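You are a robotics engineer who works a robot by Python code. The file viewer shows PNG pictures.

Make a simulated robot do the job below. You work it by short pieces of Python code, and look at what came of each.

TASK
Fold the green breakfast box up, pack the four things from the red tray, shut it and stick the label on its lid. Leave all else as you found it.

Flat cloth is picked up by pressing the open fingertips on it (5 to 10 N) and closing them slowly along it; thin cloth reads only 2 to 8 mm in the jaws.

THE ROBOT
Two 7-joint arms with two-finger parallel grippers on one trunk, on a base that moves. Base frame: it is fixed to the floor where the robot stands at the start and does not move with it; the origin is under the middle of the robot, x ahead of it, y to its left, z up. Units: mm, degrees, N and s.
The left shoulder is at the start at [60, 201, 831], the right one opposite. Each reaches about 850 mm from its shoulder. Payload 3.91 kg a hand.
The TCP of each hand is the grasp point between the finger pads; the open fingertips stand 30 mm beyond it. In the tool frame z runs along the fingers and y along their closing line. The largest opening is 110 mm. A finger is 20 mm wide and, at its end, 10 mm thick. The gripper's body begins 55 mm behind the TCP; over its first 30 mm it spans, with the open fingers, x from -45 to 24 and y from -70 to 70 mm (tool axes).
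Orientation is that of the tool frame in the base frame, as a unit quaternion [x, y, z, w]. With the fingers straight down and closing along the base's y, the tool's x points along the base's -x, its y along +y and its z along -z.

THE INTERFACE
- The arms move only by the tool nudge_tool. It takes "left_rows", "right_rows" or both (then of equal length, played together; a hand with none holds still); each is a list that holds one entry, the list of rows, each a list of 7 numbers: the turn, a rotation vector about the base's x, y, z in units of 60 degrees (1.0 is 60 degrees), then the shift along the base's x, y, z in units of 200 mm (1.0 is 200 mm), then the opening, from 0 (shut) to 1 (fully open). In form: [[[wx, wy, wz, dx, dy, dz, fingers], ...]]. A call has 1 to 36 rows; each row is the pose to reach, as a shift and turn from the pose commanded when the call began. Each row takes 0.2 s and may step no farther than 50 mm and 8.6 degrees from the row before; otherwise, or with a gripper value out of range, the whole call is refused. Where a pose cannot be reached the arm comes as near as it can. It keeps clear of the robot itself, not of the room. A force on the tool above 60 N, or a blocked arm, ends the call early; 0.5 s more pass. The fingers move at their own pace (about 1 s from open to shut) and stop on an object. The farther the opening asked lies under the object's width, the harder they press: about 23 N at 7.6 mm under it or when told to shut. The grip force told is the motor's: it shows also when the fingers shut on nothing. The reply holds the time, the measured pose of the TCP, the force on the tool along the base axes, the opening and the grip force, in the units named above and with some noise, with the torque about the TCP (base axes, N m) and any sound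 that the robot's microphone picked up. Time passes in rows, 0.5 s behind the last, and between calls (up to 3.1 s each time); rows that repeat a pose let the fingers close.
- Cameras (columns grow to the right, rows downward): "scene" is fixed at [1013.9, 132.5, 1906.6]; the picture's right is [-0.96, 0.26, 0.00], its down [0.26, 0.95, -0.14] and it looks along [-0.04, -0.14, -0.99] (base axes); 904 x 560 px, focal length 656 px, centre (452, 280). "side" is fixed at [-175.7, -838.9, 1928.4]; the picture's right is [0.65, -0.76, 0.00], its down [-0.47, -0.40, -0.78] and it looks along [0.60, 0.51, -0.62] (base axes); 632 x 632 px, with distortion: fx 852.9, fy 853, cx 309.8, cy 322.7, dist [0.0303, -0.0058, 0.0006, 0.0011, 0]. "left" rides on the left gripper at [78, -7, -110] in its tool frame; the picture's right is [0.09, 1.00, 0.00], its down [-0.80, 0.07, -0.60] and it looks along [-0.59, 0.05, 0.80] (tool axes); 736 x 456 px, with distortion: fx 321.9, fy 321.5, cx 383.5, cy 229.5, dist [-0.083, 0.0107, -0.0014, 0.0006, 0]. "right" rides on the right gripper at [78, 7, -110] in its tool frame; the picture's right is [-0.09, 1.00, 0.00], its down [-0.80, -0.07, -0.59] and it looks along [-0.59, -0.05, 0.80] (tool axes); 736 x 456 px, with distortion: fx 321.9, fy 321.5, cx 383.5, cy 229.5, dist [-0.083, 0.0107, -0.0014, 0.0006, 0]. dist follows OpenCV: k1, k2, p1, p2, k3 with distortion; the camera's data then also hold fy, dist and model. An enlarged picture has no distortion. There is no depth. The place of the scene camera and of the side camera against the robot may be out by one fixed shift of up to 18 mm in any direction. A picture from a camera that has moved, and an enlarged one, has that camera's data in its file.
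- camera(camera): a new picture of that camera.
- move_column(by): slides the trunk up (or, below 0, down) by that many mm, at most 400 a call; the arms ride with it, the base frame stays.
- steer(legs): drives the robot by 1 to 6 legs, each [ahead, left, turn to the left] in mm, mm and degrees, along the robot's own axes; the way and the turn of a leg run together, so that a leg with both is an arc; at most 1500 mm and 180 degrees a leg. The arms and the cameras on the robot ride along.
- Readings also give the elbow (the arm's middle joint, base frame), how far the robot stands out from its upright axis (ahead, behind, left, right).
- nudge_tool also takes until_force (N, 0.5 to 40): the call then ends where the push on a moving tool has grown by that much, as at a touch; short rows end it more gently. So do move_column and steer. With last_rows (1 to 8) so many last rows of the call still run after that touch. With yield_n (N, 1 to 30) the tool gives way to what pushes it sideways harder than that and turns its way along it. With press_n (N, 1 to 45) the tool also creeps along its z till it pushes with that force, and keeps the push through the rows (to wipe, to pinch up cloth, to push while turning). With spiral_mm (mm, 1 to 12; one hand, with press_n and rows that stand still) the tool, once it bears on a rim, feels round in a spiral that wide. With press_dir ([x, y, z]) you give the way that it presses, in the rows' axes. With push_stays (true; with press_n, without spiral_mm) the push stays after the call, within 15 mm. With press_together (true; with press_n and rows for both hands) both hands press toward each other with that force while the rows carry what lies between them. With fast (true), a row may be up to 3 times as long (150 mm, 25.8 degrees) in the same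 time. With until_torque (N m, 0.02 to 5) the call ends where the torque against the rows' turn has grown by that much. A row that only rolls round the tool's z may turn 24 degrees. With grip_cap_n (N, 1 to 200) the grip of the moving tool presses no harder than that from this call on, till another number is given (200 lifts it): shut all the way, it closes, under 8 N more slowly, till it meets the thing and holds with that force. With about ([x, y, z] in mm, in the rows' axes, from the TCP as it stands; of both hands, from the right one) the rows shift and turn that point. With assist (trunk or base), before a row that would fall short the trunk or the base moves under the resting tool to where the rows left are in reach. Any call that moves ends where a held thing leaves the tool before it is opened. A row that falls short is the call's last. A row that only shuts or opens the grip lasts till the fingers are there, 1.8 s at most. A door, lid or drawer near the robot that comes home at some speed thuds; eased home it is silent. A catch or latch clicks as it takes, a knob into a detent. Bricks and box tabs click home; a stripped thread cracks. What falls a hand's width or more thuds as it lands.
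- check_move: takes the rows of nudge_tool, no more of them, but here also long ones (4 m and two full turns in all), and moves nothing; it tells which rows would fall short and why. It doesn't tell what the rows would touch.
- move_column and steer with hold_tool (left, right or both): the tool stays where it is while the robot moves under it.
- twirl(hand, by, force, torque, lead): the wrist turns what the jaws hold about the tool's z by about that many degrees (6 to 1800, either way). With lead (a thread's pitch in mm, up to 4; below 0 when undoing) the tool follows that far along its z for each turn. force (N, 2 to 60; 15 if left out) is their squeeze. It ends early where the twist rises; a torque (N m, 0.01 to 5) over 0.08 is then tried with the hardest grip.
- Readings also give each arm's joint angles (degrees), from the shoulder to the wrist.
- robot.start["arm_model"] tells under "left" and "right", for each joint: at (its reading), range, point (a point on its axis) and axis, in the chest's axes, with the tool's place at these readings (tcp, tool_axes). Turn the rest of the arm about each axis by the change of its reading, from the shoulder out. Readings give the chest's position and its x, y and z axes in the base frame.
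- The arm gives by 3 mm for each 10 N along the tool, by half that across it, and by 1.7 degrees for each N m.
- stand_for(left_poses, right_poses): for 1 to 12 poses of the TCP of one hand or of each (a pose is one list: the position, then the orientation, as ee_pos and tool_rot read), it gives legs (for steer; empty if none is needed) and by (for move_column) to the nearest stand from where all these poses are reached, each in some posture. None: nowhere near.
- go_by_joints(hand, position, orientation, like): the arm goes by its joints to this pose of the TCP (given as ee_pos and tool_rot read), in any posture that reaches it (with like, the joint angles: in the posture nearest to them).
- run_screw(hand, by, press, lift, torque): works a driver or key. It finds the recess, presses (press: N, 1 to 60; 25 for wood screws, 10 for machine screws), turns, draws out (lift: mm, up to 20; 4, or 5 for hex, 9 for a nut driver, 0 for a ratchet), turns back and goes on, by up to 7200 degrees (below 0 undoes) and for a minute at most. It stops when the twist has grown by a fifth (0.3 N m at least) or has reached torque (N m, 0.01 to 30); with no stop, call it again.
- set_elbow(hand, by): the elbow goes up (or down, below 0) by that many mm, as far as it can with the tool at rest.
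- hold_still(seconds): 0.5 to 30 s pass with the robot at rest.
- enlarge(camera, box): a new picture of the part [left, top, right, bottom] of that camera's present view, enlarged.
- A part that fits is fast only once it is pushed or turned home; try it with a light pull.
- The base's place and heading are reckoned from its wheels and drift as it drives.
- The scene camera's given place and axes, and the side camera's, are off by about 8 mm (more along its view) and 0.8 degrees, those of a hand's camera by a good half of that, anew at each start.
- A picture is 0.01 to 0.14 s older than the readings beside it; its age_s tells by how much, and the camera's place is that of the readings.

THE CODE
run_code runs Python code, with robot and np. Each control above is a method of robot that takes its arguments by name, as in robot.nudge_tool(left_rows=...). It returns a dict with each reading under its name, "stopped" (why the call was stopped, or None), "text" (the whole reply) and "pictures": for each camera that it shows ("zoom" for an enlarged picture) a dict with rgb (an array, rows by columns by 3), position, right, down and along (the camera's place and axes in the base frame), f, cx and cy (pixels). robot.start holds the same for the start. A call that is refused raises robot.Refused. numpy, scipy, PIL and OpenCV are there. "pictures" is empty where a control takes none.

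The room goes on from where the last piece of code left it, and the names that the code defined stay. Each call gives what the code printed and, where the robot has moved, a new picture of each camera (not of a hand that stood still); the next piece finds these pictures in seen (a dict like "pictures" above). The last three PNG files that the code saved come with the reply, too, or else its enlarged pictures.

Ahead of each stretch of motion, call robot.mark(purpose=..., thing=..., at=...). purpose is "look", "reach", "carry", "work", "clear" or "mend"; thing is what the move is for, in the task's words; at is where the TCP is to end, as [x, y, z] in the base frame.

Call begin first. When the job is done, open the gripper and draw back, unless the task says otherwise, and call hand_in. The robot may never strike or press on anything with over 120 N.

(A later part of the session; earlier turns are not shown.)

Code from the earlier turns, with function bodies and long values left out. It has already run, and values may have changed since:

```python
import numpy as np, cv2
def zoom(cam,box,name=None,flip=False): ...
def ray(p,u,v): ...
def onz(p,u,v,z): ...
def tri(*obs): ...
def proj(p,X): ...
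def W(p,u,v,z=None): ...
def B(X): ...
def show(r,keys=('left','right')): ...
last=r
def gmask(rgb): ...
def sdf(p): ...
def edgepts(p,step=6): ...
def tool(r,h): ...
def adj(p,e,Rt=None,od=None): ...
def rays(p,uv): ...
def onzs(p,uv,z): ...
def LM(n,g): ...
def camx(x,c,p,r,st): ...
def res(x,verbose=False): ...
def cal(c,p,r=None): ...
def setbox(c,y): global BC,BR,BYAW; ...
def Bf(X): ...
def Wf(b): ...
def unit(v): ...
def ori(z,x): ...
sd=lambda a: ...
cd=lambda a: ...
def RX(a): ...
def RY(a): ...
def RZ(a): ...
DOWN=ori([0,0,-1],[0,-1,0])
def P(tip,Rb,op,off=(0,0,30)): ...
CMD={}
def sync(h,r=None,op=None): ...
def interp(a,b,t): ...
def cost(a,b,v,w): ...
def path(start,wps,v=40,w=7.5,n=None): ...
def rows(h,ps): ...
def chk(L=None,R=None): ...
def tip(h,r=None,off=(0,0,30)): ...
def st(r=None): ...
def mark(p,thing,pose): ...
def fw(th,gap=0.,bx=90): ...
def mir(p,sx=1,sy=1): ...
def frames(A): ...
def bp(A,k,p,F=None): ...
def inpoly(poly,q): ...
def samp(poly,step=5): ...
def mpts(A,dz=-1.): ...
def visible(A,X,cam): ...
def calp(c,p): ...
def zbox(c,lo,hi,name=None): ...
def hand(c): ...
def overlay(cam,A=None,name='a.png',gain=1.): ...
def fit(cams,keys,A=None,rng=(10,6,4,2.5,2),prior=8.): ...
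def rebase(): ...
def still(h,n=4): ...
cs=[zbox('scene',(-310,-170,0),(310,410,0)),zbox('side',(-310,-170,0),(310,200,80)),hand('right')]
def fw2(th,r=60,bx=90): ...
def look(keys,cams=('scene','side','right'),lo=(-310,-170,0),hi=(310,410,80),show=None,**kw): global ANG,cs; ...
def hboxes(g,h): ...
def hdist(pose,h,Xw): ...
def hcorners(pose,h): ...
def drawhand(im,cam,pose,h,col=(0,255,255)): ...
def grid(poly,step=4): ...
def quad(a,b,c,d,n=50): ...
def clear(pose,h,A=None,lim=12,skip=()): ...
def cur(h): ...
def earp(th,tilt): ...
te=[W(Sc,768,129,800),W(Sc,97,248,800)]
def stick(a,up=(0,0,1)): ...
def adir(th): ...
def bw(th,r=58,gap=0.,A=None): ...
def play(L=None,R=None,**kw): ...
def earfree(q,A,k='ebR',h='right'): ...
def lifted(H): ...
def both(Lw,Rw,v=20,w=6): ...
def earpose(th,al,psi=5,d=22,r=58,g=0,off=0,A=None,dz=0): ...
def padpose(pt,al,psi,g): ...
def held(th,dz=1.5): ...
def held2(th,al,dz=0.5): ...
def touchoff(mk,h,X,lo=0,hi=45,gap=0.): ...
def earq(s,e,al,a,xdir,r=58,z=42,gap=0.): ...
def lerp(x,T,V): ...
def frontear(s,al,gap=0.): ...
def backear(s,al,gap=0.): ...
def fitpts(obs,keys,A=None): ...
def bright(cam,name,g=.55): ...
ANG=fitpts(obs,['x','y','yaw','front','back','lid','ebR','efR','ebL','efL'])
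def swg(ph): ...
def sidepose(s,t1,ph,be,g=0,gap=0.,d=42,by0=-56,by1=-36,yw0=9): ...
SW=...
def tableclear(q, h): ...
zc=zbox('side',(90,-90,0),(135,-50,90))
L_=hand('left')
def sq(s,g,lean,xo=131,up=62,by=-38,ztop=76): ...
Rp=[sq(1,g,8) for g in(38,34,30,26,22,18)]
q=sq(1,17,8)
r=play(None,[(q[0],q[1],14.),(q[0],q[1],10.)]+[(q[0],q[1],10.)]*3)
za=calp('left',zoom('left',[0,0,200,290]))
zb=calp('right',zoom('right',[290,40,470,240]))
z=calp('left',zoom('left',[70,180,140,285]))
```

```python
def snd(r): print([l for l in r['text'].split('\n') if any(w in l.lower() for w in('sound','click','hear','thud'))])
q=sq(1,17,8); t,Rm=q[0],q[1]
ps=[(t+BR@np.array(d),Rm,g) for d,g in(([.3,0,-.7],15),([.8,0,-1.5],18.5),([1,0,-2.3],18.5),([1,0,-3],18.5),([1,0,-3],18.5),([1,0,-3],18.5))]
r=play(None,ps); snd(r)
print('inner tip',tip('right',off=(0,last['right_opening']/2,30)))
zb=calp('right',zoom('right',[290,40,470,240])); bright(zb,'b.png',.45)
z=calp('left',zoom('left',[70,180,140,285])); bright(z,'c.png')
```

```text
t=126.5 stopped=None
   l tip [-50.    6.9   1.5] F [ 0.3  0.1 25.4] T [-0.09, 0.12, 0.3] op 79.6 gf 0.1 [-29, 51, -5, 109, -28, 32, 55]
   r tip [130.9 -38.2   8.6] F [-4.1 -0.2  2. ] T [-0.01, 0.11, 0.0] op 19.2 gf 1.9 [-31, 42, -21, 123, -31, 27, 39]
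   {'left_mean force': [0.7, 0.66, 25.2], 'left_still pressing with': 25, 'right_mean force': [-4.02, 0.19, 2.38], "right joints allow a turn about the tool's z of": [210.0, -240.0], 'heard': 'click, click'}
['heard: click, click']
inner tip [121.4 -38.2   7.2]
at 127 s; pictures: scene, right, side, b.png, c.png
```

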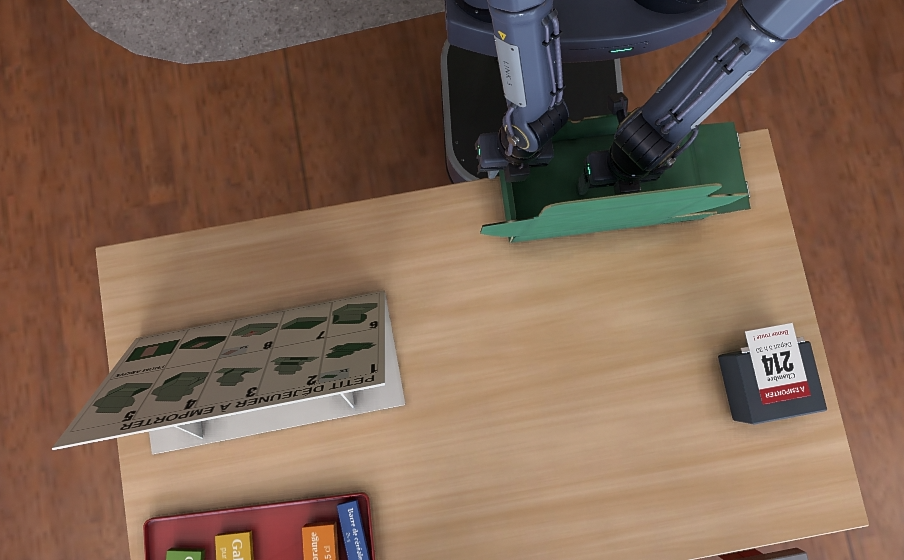

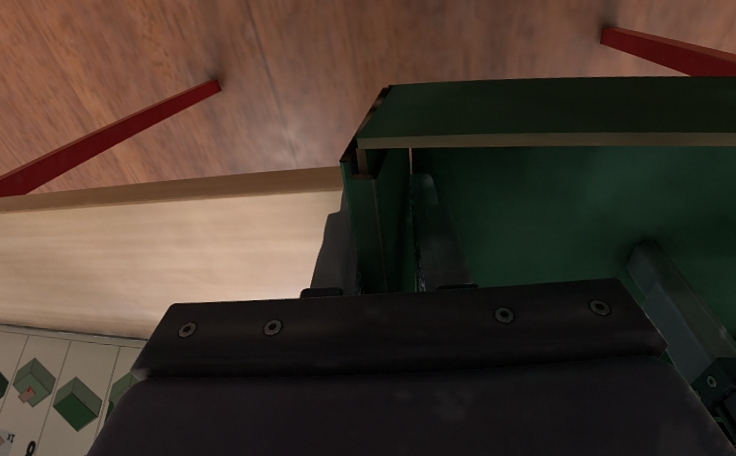

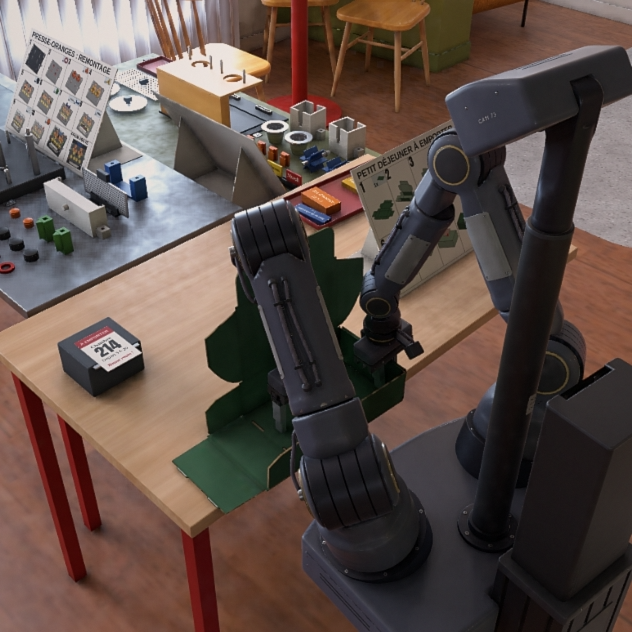

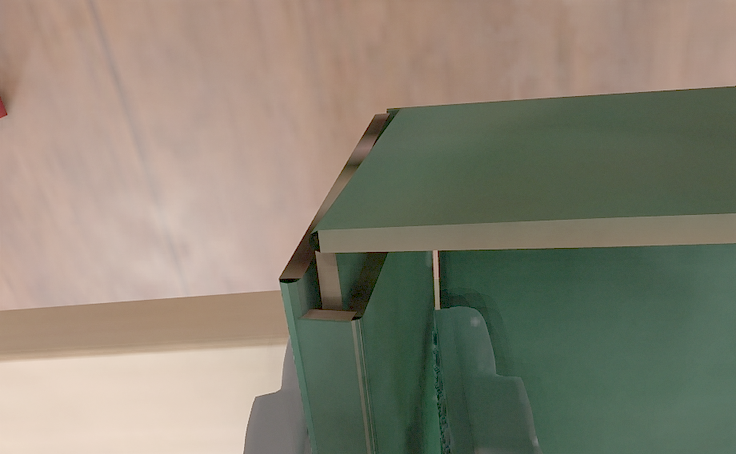

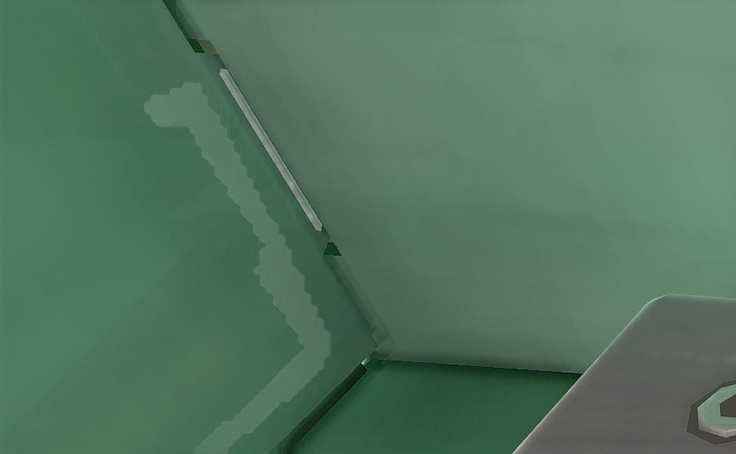

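```python
ANG.update(outR=90,inR=180,efR=90,ebR=90,back=87.5,front=87)
Rp=[P([127.5,-38,12],RY(-5)@DOWN,26),P([126,-37,18],RY(-1)@DOWN,26),P([125.7,-36,24],DOWN,22),P([125.7,-36,24],DOWN,16),P([125.7,-36,24],DOWN,4),P([125.7,-36,24],DOWN,4)]
mark('reach','right side wall of the box',Rp[-1])
r=play(None,Rp); snd(r)
Lp=path(CMD['left'],[P([-52,3,50],DOWN,60),P([-110,-5,105],DOWN,20),P([-200,0,115],RY(-20)@DOWN,0)],v=35)
print([clear(q,'left',lim=10) for q in Lp[2:]])
mark('clear','green breakfast box floor',Lp[-1])
r=play(Lp); snd(r)
look(['x','y','yaw'],cams=('scene','side','left'),hi=(200,150,100),rng=(4,3,2),show=[0,1])
print('edge',Bf(te[0]),Bf(te[1]))
```

```text
t=128.5 stopped=None
   l tip [-50.    6.9   1.5] F [-1.3  0.9 25.5] T [-0.07, 0.05, 0.2] op 79.6 gf 0.0 [-29, 51, -5, 109, -28, 32, 55]
   r tip [126.9 -36.6  22.4] F [2.5 1.7 0.1] T [0.0, 0.0, 0.02] op 9.3 gf 14.9 [-21, 36, -14, 123, -26, 27, 30]
   {'left_mean force': [-0.61, 1.07, 25.73], 'left_still pressing with': 25, 'right_mean force': [0.97, 0.45, -0.17], "right joints allow a turn about the tool's z of": [220.0, -240.0]}
[]
[[], [], [], [], []]
t=131.1 stopped=None
   l tip [-200.8   -2.4  112.6] F [0.7 0.1 0.6] T [0.0, -0.01, -0.01] op 0.2 gf 17.8 [9, 18, 5, 120, -2, 41, 1]
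   r tip [126.2 -36.4  23.6] F [-0.6  0.4 -0.4] T [0.04, 0.1, -0.02] op 9.3 gf 15.0 [-21, 36, -14, 123, -26, 27, 30]
   {"left joints allow a turn about the tool's z of": [230.0, -230.0]}
[]
{'x': -1.0, 'y': 1.2, 'yaw': 0.0} n [803, 736, 569] med 0.74
edge [-346.4  -55.6   -2.6] [823.4   5.2  -2.6]
at 131 s; pictures: scene, right, left, side, a.png, b.png
```

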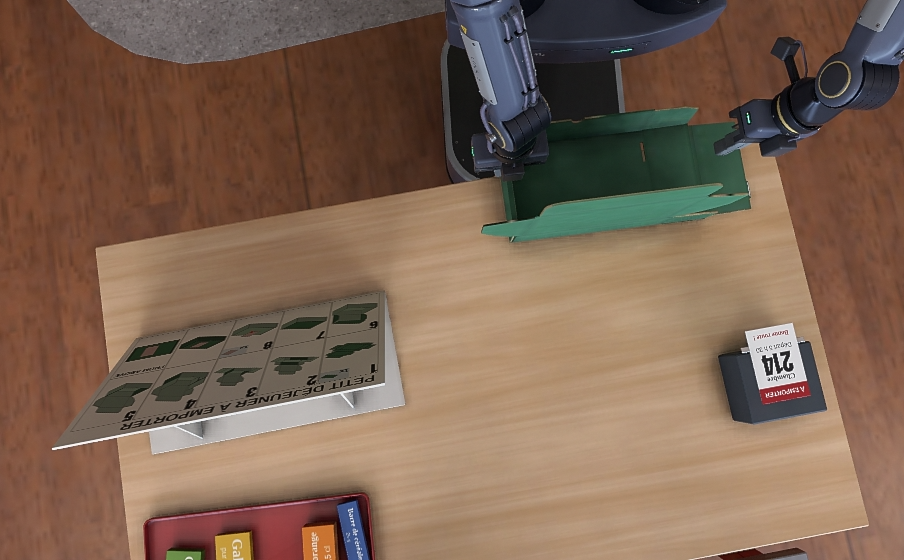

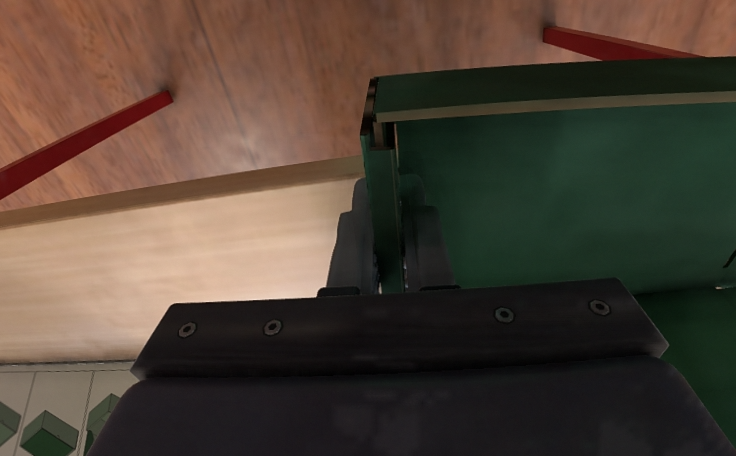

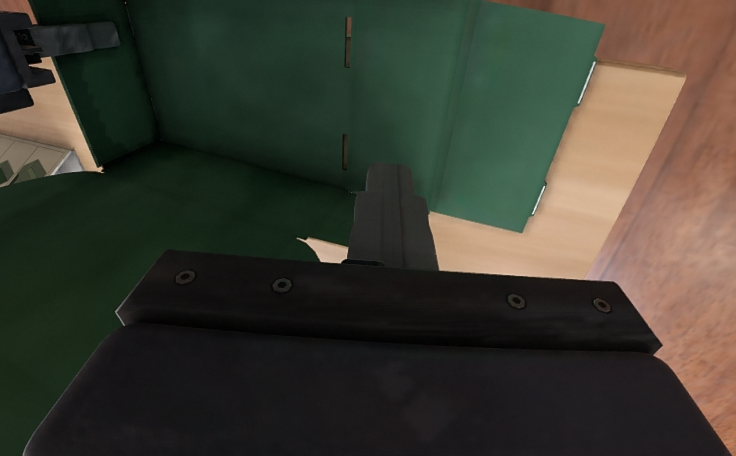

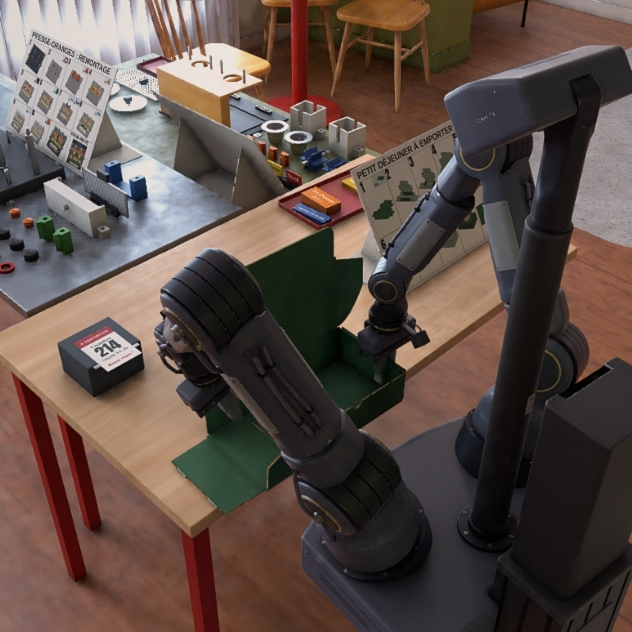

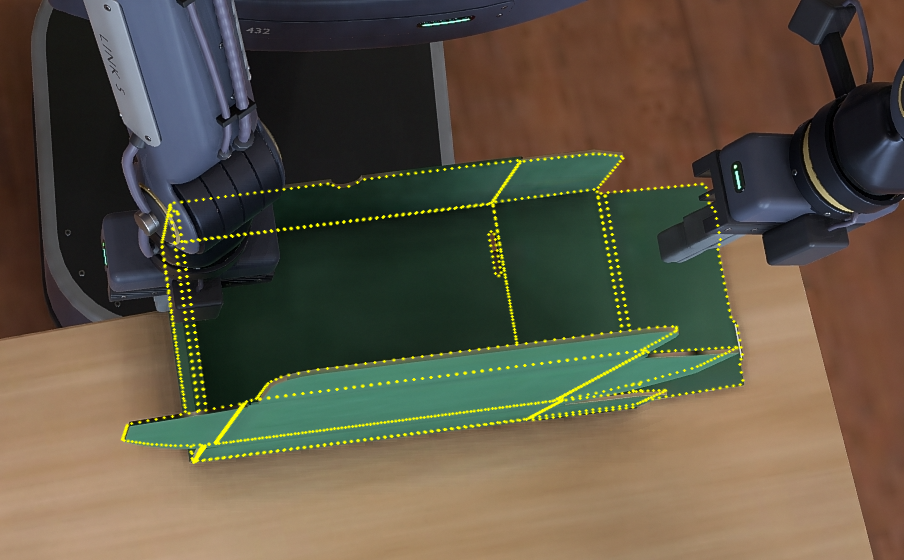

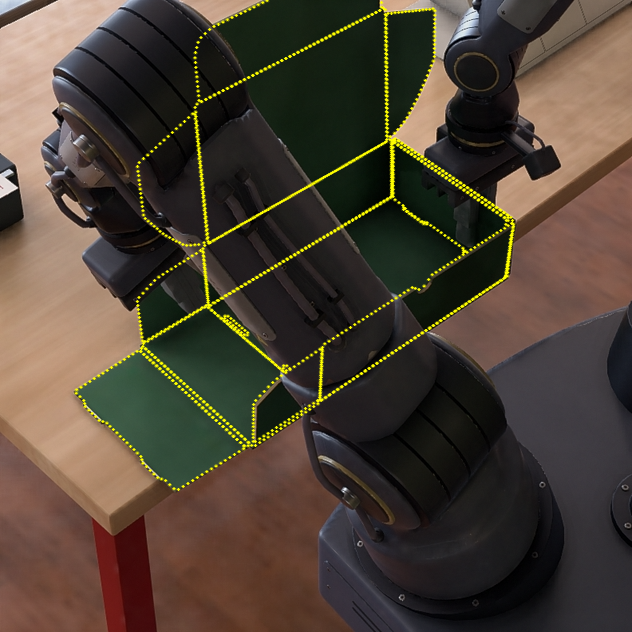

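```python
rebase()
t,Rm,g=CMD['right']; dy=BR@np.array([0,8,0.6])
Rp=path(CMD['right'],[(t+dy,RZ(5)@Rm,g)],v=2,w=1.25)
Lp=path(CMD['left'],[P([-245,10,85],ori(-unit([-.55,-.1,.83]),[0,-1,0]),0)],n=len(Rp))
mark('carry','green breakfast box',Rp[-1])
play(Lp,Rp,quiet=True)
setbox(t+dy+RZ(5)@(BC-t)-[0,0,.6],BYAW+5)
tr=tip('right')
Rp=[P(tr,DOWN,20)]*2+path(P(tr,DOWN,20),[P([126,-30,92],DOWN,20),P([75,-5,92],DOWN,50),P([50,5,60],DOWN,80),P([50,5,7],DOWN,80)],v=35)
print([clear(q,'right',lim=6) for q in Rp[3:]])
mark('reach','green breakfast box floor',Rp[-1])
r=play(None,Rp); snd(r)
mark('work','green breakfast box floor',P([50,5,0],DOWN,80))
play(None,[P([50,5,2],DOWN,80)]*4,press_n=28,push_stays=True)
look(['x','y','yaw'],cams=('scene','side','left','right'),hi=(200,150,100),rng=(8,5,3,2),show=[0,1,2])
print('edge',Bf(te[0]),Bf(te[1]))
```

```text
{"left joints allow a turn about the tool's z of": [210.0, -250.0], "right joints allow a turn about the tool's z of": [230.0, -230.0]}
[[], [], [], [], [], []]
t=135.0 stopped=None
   l tip [-241.5   35.4   84.3] F [ 0.2  1.3 -0.2] T [0.02, 0.0, -0.03] op 0.2 gf 18.1 [33, 22, 11, 118, 17, 39, -32]
   r tip [49.8  4.6  5.2] F [ 0.  -0.1 -1. ] T [0.01, 0.0, 0.0] op 80.3 gf 0.0 [-27, 48, -10, 111, -24, 30, 33]
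   {"right joints allow a turn about the tool's z of": [210.0, -240.0]}
[]
t=136.0 stopped=None
   l tip [-241.6   35.    83.9] F [ 0.6  0.  -0.8] T [-0.01, 0.01, 0.04] op 0.2 gf 17.6 [33, 23, 11, 118, 17, 39, -32]
   r tip [51.2  4.7  0.7] F [ 1.5 -4.6 29.4] T [-0.12, 0.01, 0.02] op 79.8 gf 0.1 [-26, 48, -10, 111, -24, 30, 33]
   {'left_mean force': [-0.05, 0.35, -0.26], 'right_mean force': [1.66, -4.18, 25.84], 'right_still pressing with': 28, "right joints allow a turn about the tool's z of": [210.0, -240.0]}
{'x': 1.1, 'y': 0.9, 'yaw': -0.3} n [850, 532, 609, 188] med 0.66
edge [-345.9  -23.4   -2.6] [824.7 -64.8  -2.6]
at 136 s; pictures: scene, right, left, side, a.png, b.png, c.png
```

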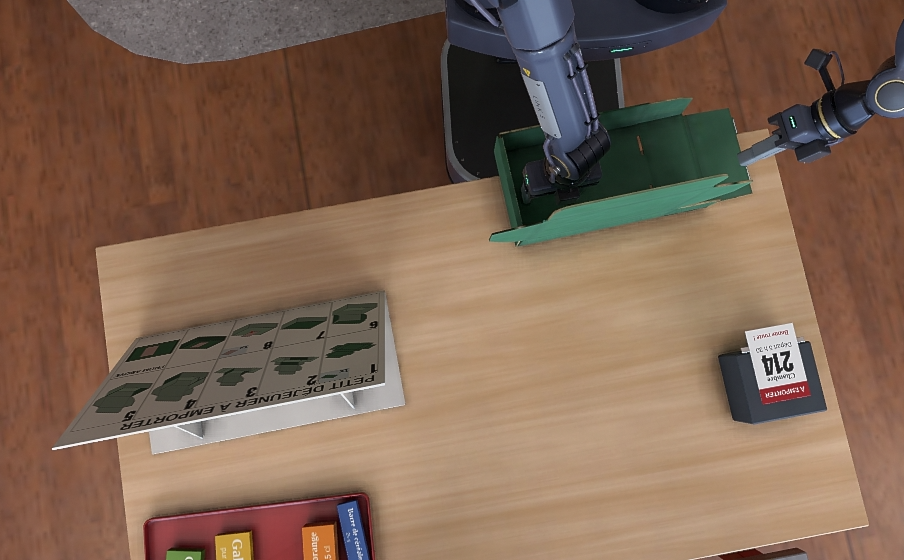

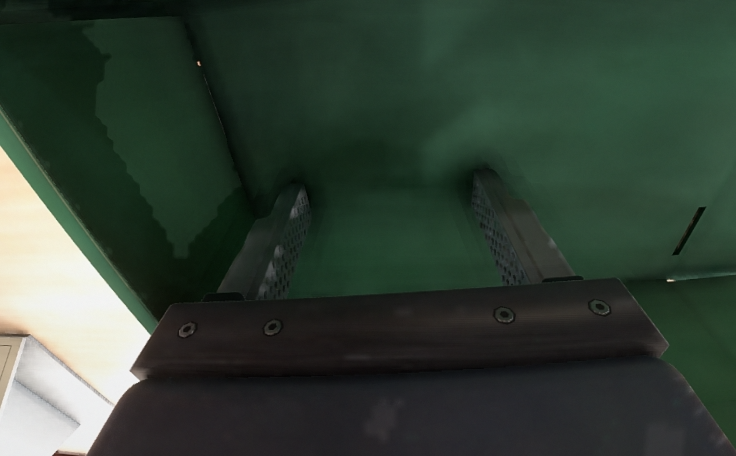

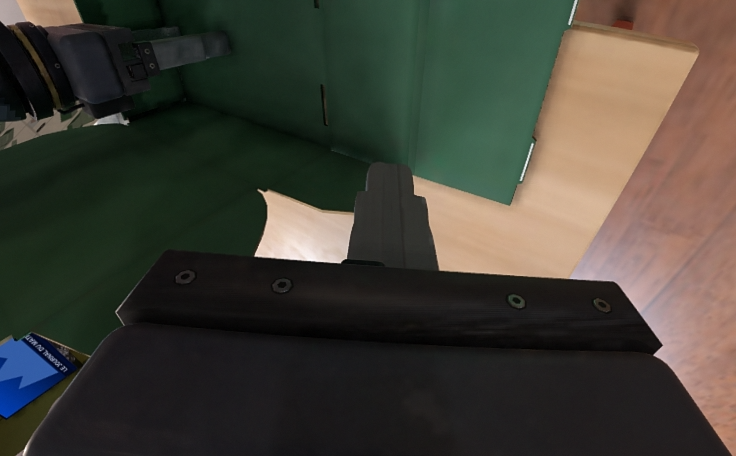

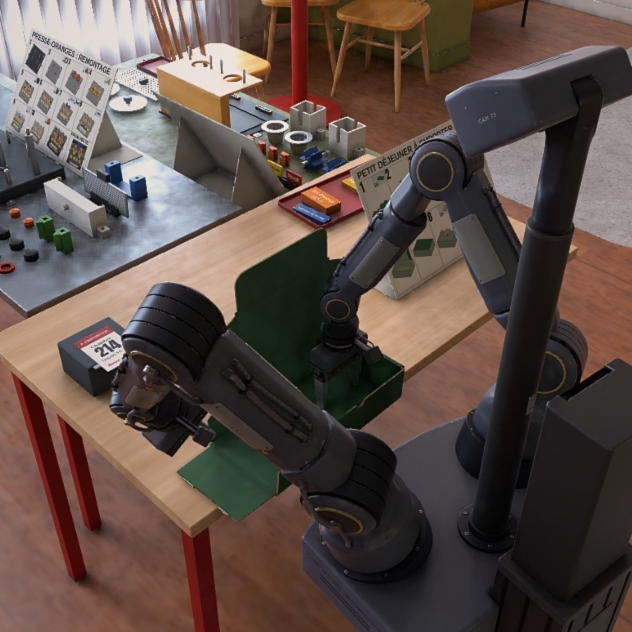

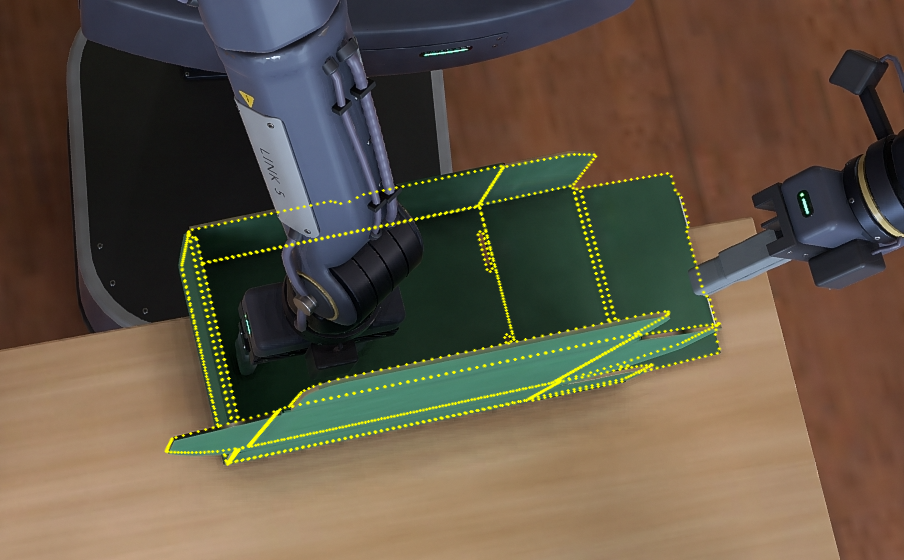

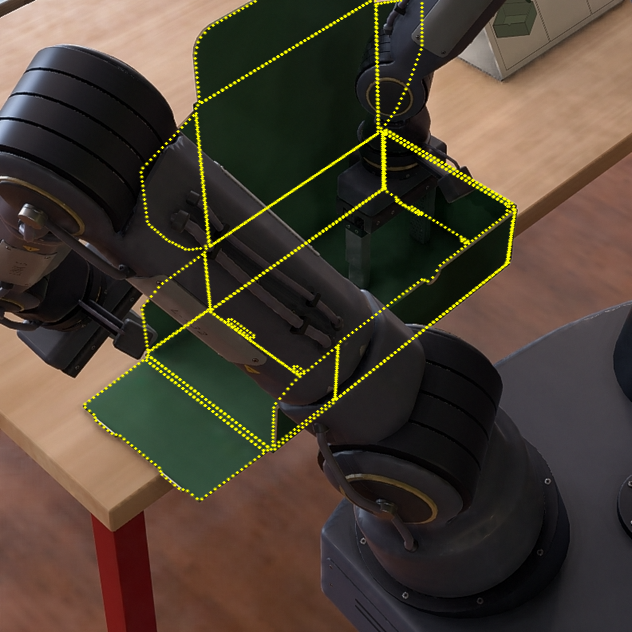

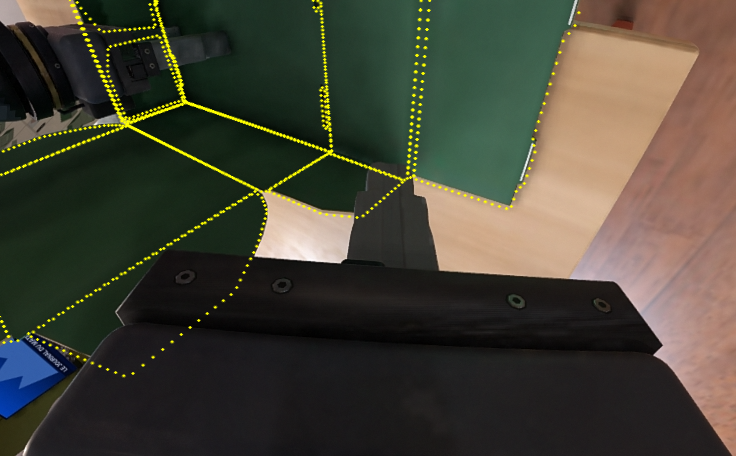

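```python
rebase()
w3=backear(-1,0,gap=6)[0]
wp=[P([-232,104,56],BR.T@w3[1],0),w3]
Lp=path(CMD['left'],wp,v=28); print([clear(q,'left',lim=8) for q in Lp])
ps=[backear(-1,a) for a in list(range(0,121,10))+[129]]
print([[c for c in clear(q,'left',A,lim=8) if not c.startswith(k)] for q,A,k in ps])
Lp2=path(w3,[p[0] for p in ps],v=11,w=5)
chk(wp+[p[0] for p in ps])
mark('reach','back left ear of the box',w3); play(Lp,quiet=True)
mark('work','back left ear of the box',Lp2[-1]); r=play(Lp2+[Lp2[-1]]); snd(r)
ANG['ebL']=130
za=calp('left',zoom('left',[230,60,560,300])); bright(za,'a.png',.45); overlay(za,name='b.png',gain=2); zb=hand('right'); bright(zb,'c.png',.45)
```

```text
[[], [], [], ['ebL/tip- 7'], ['ebL/fin- 6']]
[[], [], [], ['dfL/rail 7'], [], [], [], [], [], [], [], [], [], []]
every row is in reach
   {'right_still pressing with': 28, "left joints allow a turn about the tool's z of": [210.0, -230.0]}
t=141.8 stopped=None
   l tip [-99.9  34.1  44.6] F [-1.  -0.8  1.1] T [-0.0, 0.03, 0.0] op 0.2 gf 18.7 [-41, 39, -30, 125, 16, 9, 10]
   r tip [50.1  4.2  0.7] F [-0.2 -4.4 27.6] T [-0.14, 0.01, 0.02] op 79.8 gf 0.1 [-26, 48, -10, 111, -24, 30, 33]
   {'right_still pressing with': 28, "left joints allow a turn about the tool's z of": [260.0, -210.0]}
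[]
at 142 s; pictures: scene, left, side, a.png, b.png, c.png
```

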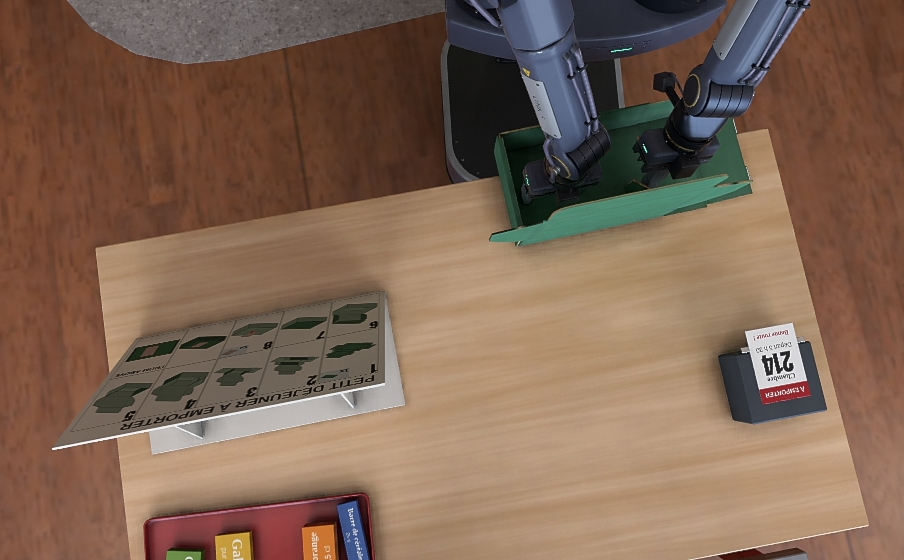

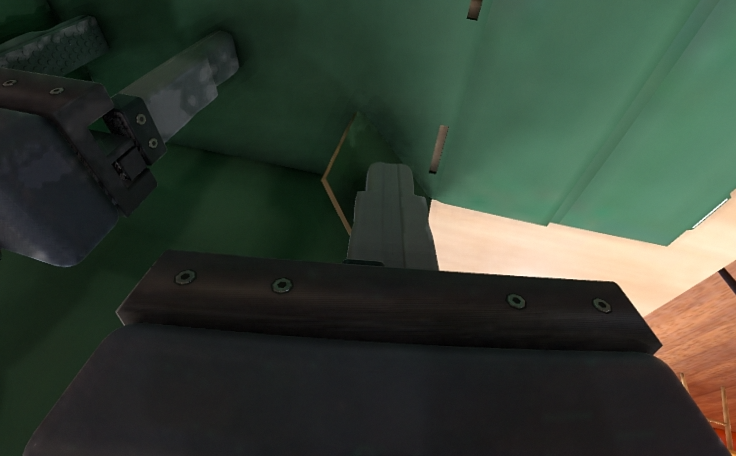

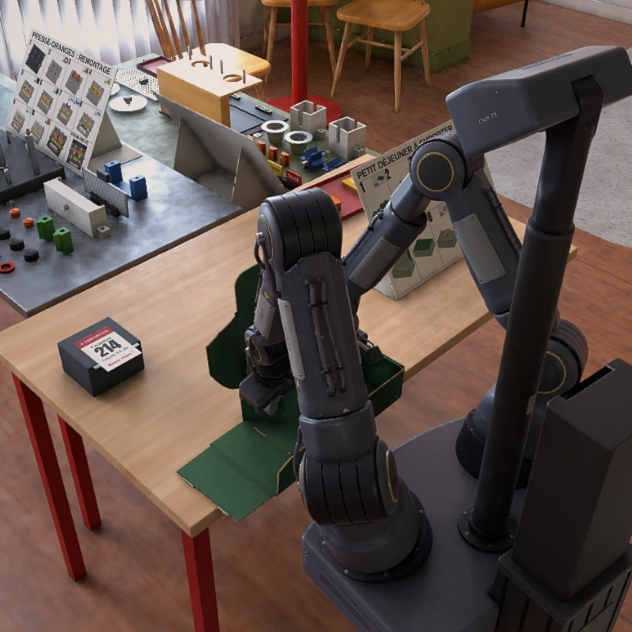

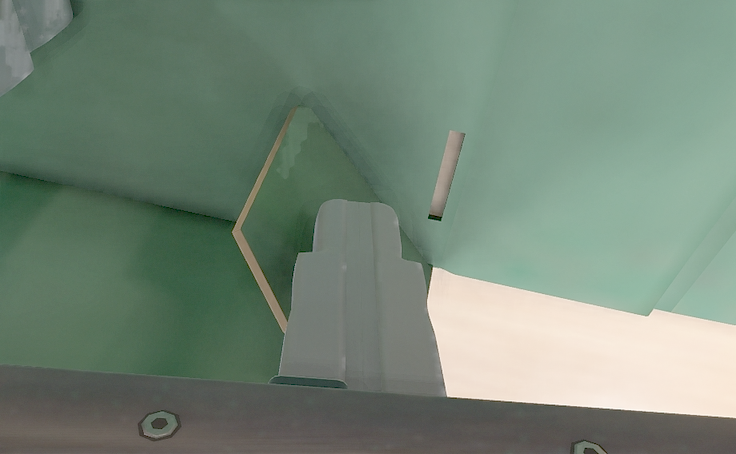

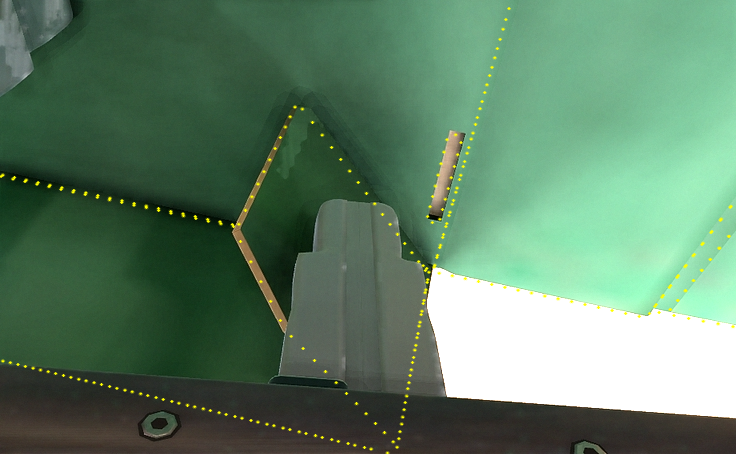

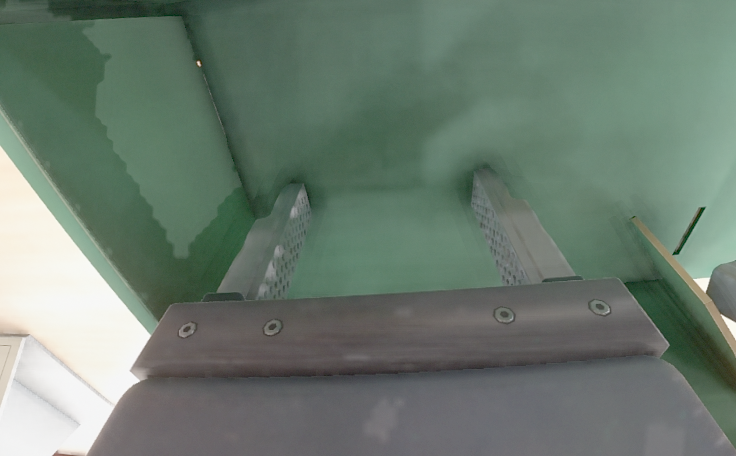

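```python
def frontear(s,al,gap=0.):
    a=lerp(al,[0,45,90,140],[(.12,-.17,.98),(.24,-.12,.96),(.26,-.02,.96),(.24,.1,.96)])*[s,1,1]
    return earq(s,-1,al,a,[s*.7,-.7,0],r=56,gap=gap)
ANG['ebL']=87
wq=frontear(-1,0,gap=7)[0]
wp=[backear(-1,a)[0] for a in(118,104,90,78)]+[P([-165,10,70],ori(-unit([-.25,-.15,.95]),[-.25,-1,0]),0),P([-178,-50,92],ori(-unit([-.17,-.14,.97]),[-.5,-.9,0]),0),P([-182,-110,88],BR.T@wq[1],0),wq]
Lp=path(CMD['left'],wp,v=24)
ps=[frontear(-1,a) for a in list(range(0,121,10))+[129]]
print([clear(q,'left',lim=8) for q in Lp[4:]]); print([clear(q,'left',A,lim=8) for q,A,k in ps]); chk(wp+[p[0] for p in ps])
```

```text
[[], [], [], [], [], [], ['efL/tip+ 7'], ['efL/fin+ 7']]
[['efL/fin+ -0'], ['efL/fin+ -0'], ['efL/tip+ -0'], ['efL/tip+ -0'], ['efL/tip+ -0'], ['efL/tip- -0'], ['efL/tip- -0'], ['efL/tip- -0'], ['efL/tip- -0'], ['efL/tip- -0'], ['efL/tip- -0'], ['efL/tip- -0'], ['efL/tip- -0'], ['efL/tip- -0']]
every row is in reach
at 142 s; pictures: scene, side
```

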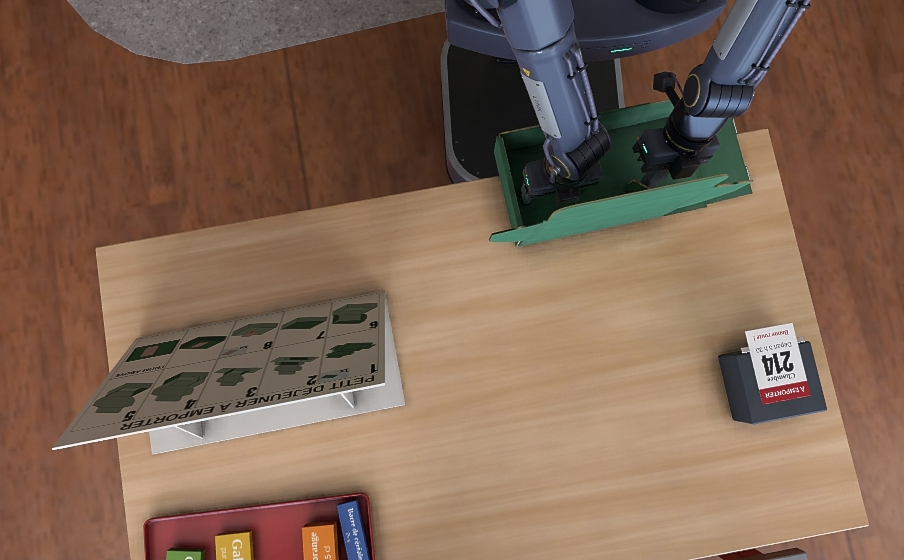

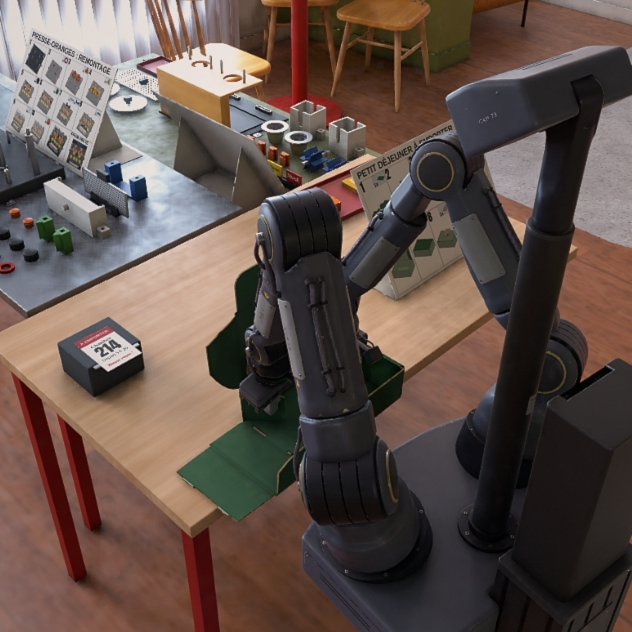

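```python
mark('reach','front left ear of the box',wq); play(Lp,quiet=True)
Lp2=path(CMD['left'],[p[0] for p in ps],v=11,w=5)
mark('work','front left ear of the box',Lp2[-1]); r=play(Lp2+[Lp2[-1]]); snd(r)
ANG['efL']=129
za=calp('left',zoom('left',[200,20,560,300])); bright(za,'a.png',.45); overlay(za,name='b.png',gain=2); zb=hand('right'); overlay(zb,name='c.png',gain=2);
```

```text
{'right_still pressing with': 28, "left joints allow a turn about the tool's z of": [230.0, -10.0]}
t=147.8 stopped=None
   l tip [-96.  -36.3  43.5] F [-1.5  0.   0.3] T [-0.01, 0.05, 0.0] op 0.2 gf 18.0 [-6, 34, 10, 125, -23, 26, 0]
   r tip [50.1  4.3  0.7] F [ 1.  -5.3 27. ] T [-0.12, 0.01, -0.01] op 79.8 gf 0.0 [-26, 48, -10, 111, -24, 30, 33]
   {'right_still pressing with': 28, "left joints allow a turn about the tool's z of": [210.0, -250.0]}
[]
at 148 s; pictures: scene, left, side, a.png, b.png, c.png
```

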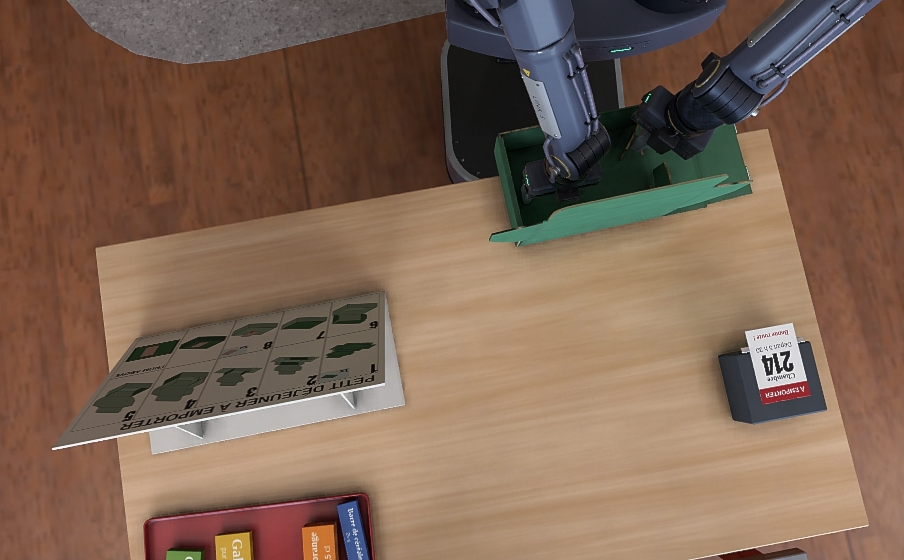

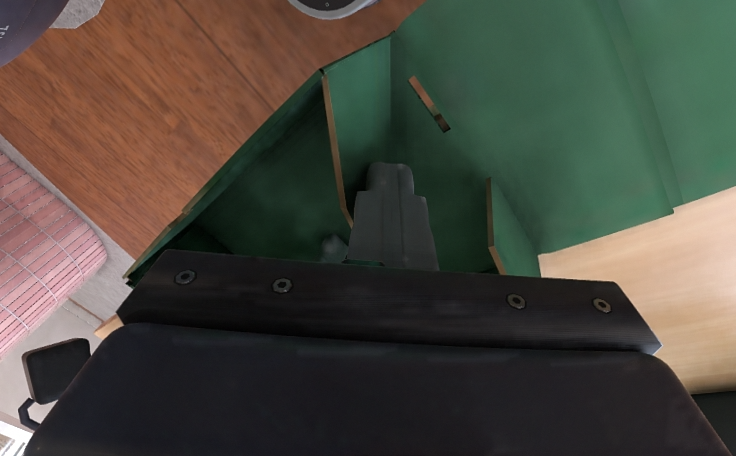

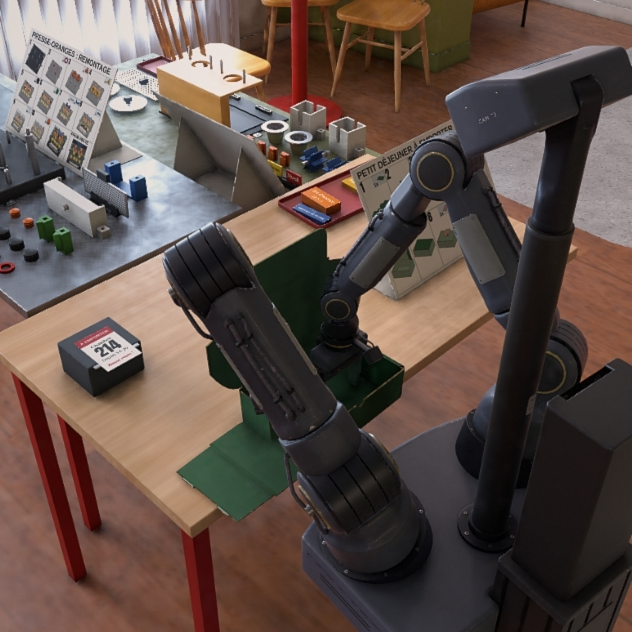

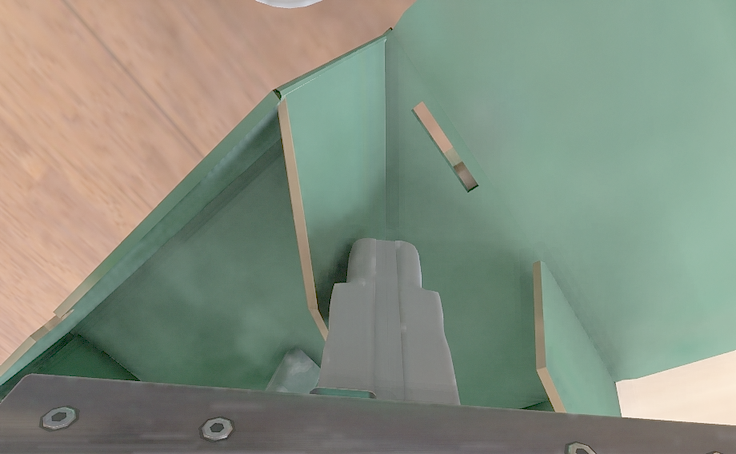

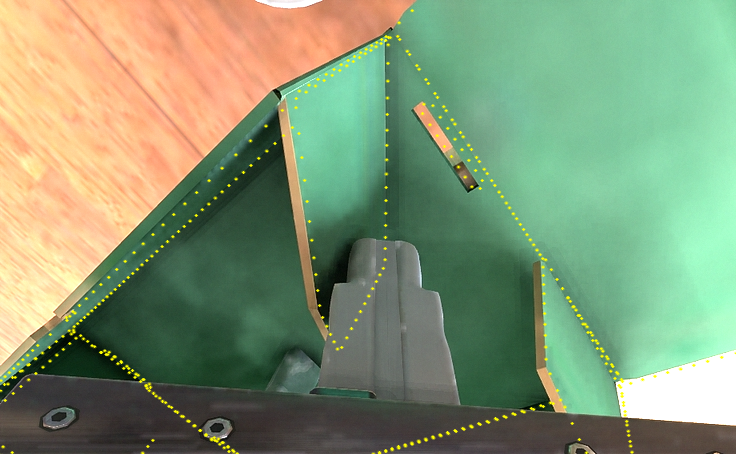

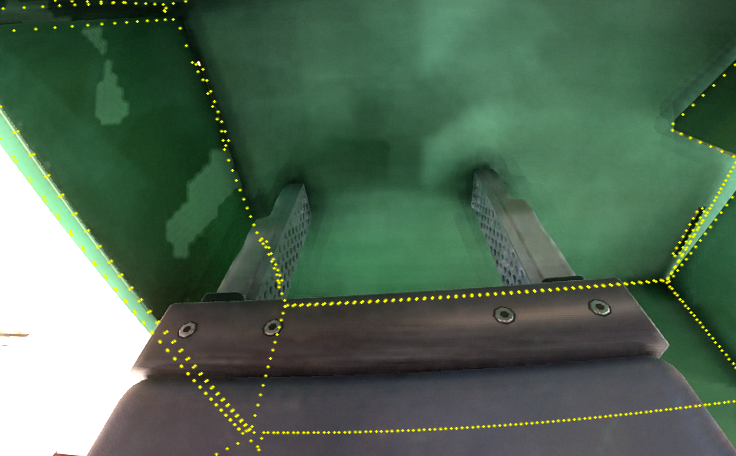

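```python
ANG.update(front=86,efL=86,ebL=88)
kwL=dict(by0=-59,yw0=11)
q0=sidepose(-1,0,0,38,gap=6,**kwL)[0]
wp=[frontear(-1,a)[0] for a in(115,100,86,76)]+[P([-215,-46,50],ori(-unit([-.42,-.1,.9]),[-.3,-1,0]),0),P([-310,-64,25],ori(-unit([-.68,-.13,.73]),[0,-1,0]),0),P([-312,-67,-8],BR.T@q0[1],0),q0]
Lp=path(CMD['left'],wp,v=25); print([tableclear(q,'left') for q in Lp[-6:]],[tableclear(sidepose(-1,*a,**kwL)[0],'left') for a in SW[:5]])
print([[c for c in clear(q,'left',lim=8) if not c.startswith('table')] for q in Lp[3:]])
print(robot.check_move(left_rows=rows('left',wp+[sidepose(-1,*a,**kwL)[0] for a in SW]))['text'])
```

```text
[('tip+', 36), ('tip+', 35), ('tip+', 30), ('tip-', 28), ('tip-', 24), ('motor', 13)] [('motor', 16), ('tip-', 21), ('tip-', 21), ('tip+', 25), ('tip+', 40)]
[[], [], [], [], [], [], [], [], [], [], ['inL/fin- 6'], ['inL/fin- 3']]
every row is in reach
at 148 s; pictures: scene, side
```

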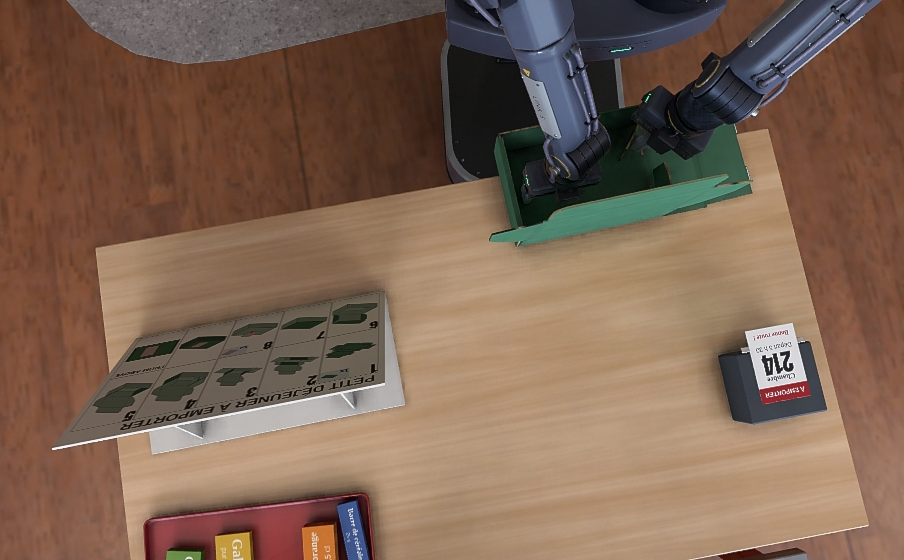

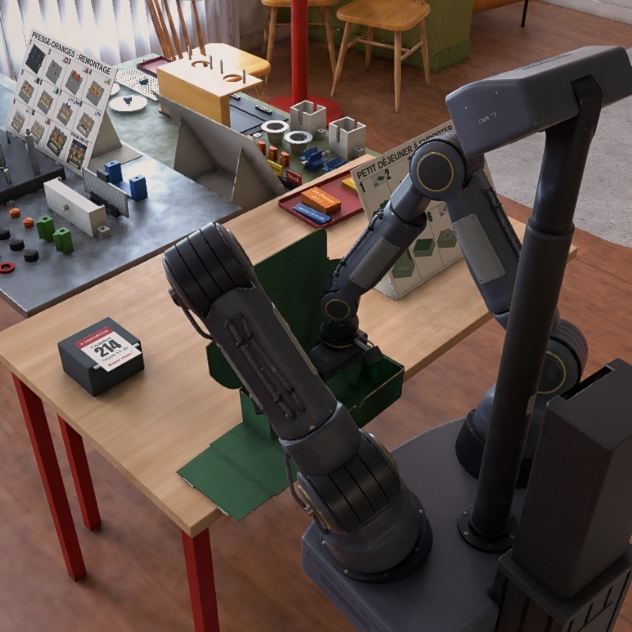

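```python
mark('reach','left side wall of the box',q0)
r=play(Lp); snd(r)
look([],cams=('scene','side','left'),lo=(-300,-100,0),hi=(-40,100,100)); overlay(cs[0],name='a.png',gain=1.6); overlay(cs[1],name='b.png',gain=1.6); overlay(cs[2],name='c.png',gain=1.6);
```

```text
t=151.2 stopped=None
   l tip [-270.3  -63.9  -42.1] F [ 0.  -0.3  0.1] T [-0.0, 0.05, 0.02] op 0.2 gf 17.5 [83, 52, 32, 123, 8, 28, -49]
   r tip [50.1  4.3  0.7] F [ 2.7 -2.7 28.4] T [-0.15, 0.08, 0.0] op 79.8 gf 0.1 [-26, 48, -10, 111, -24, 30, 33]
   {'right_still pressing with': 28, "left joints allow a turn about the tool's z of": [190.0, -270.0]}
[]
at 151 s; pictures: scene, left, side, a.png, b.png, c.png
```

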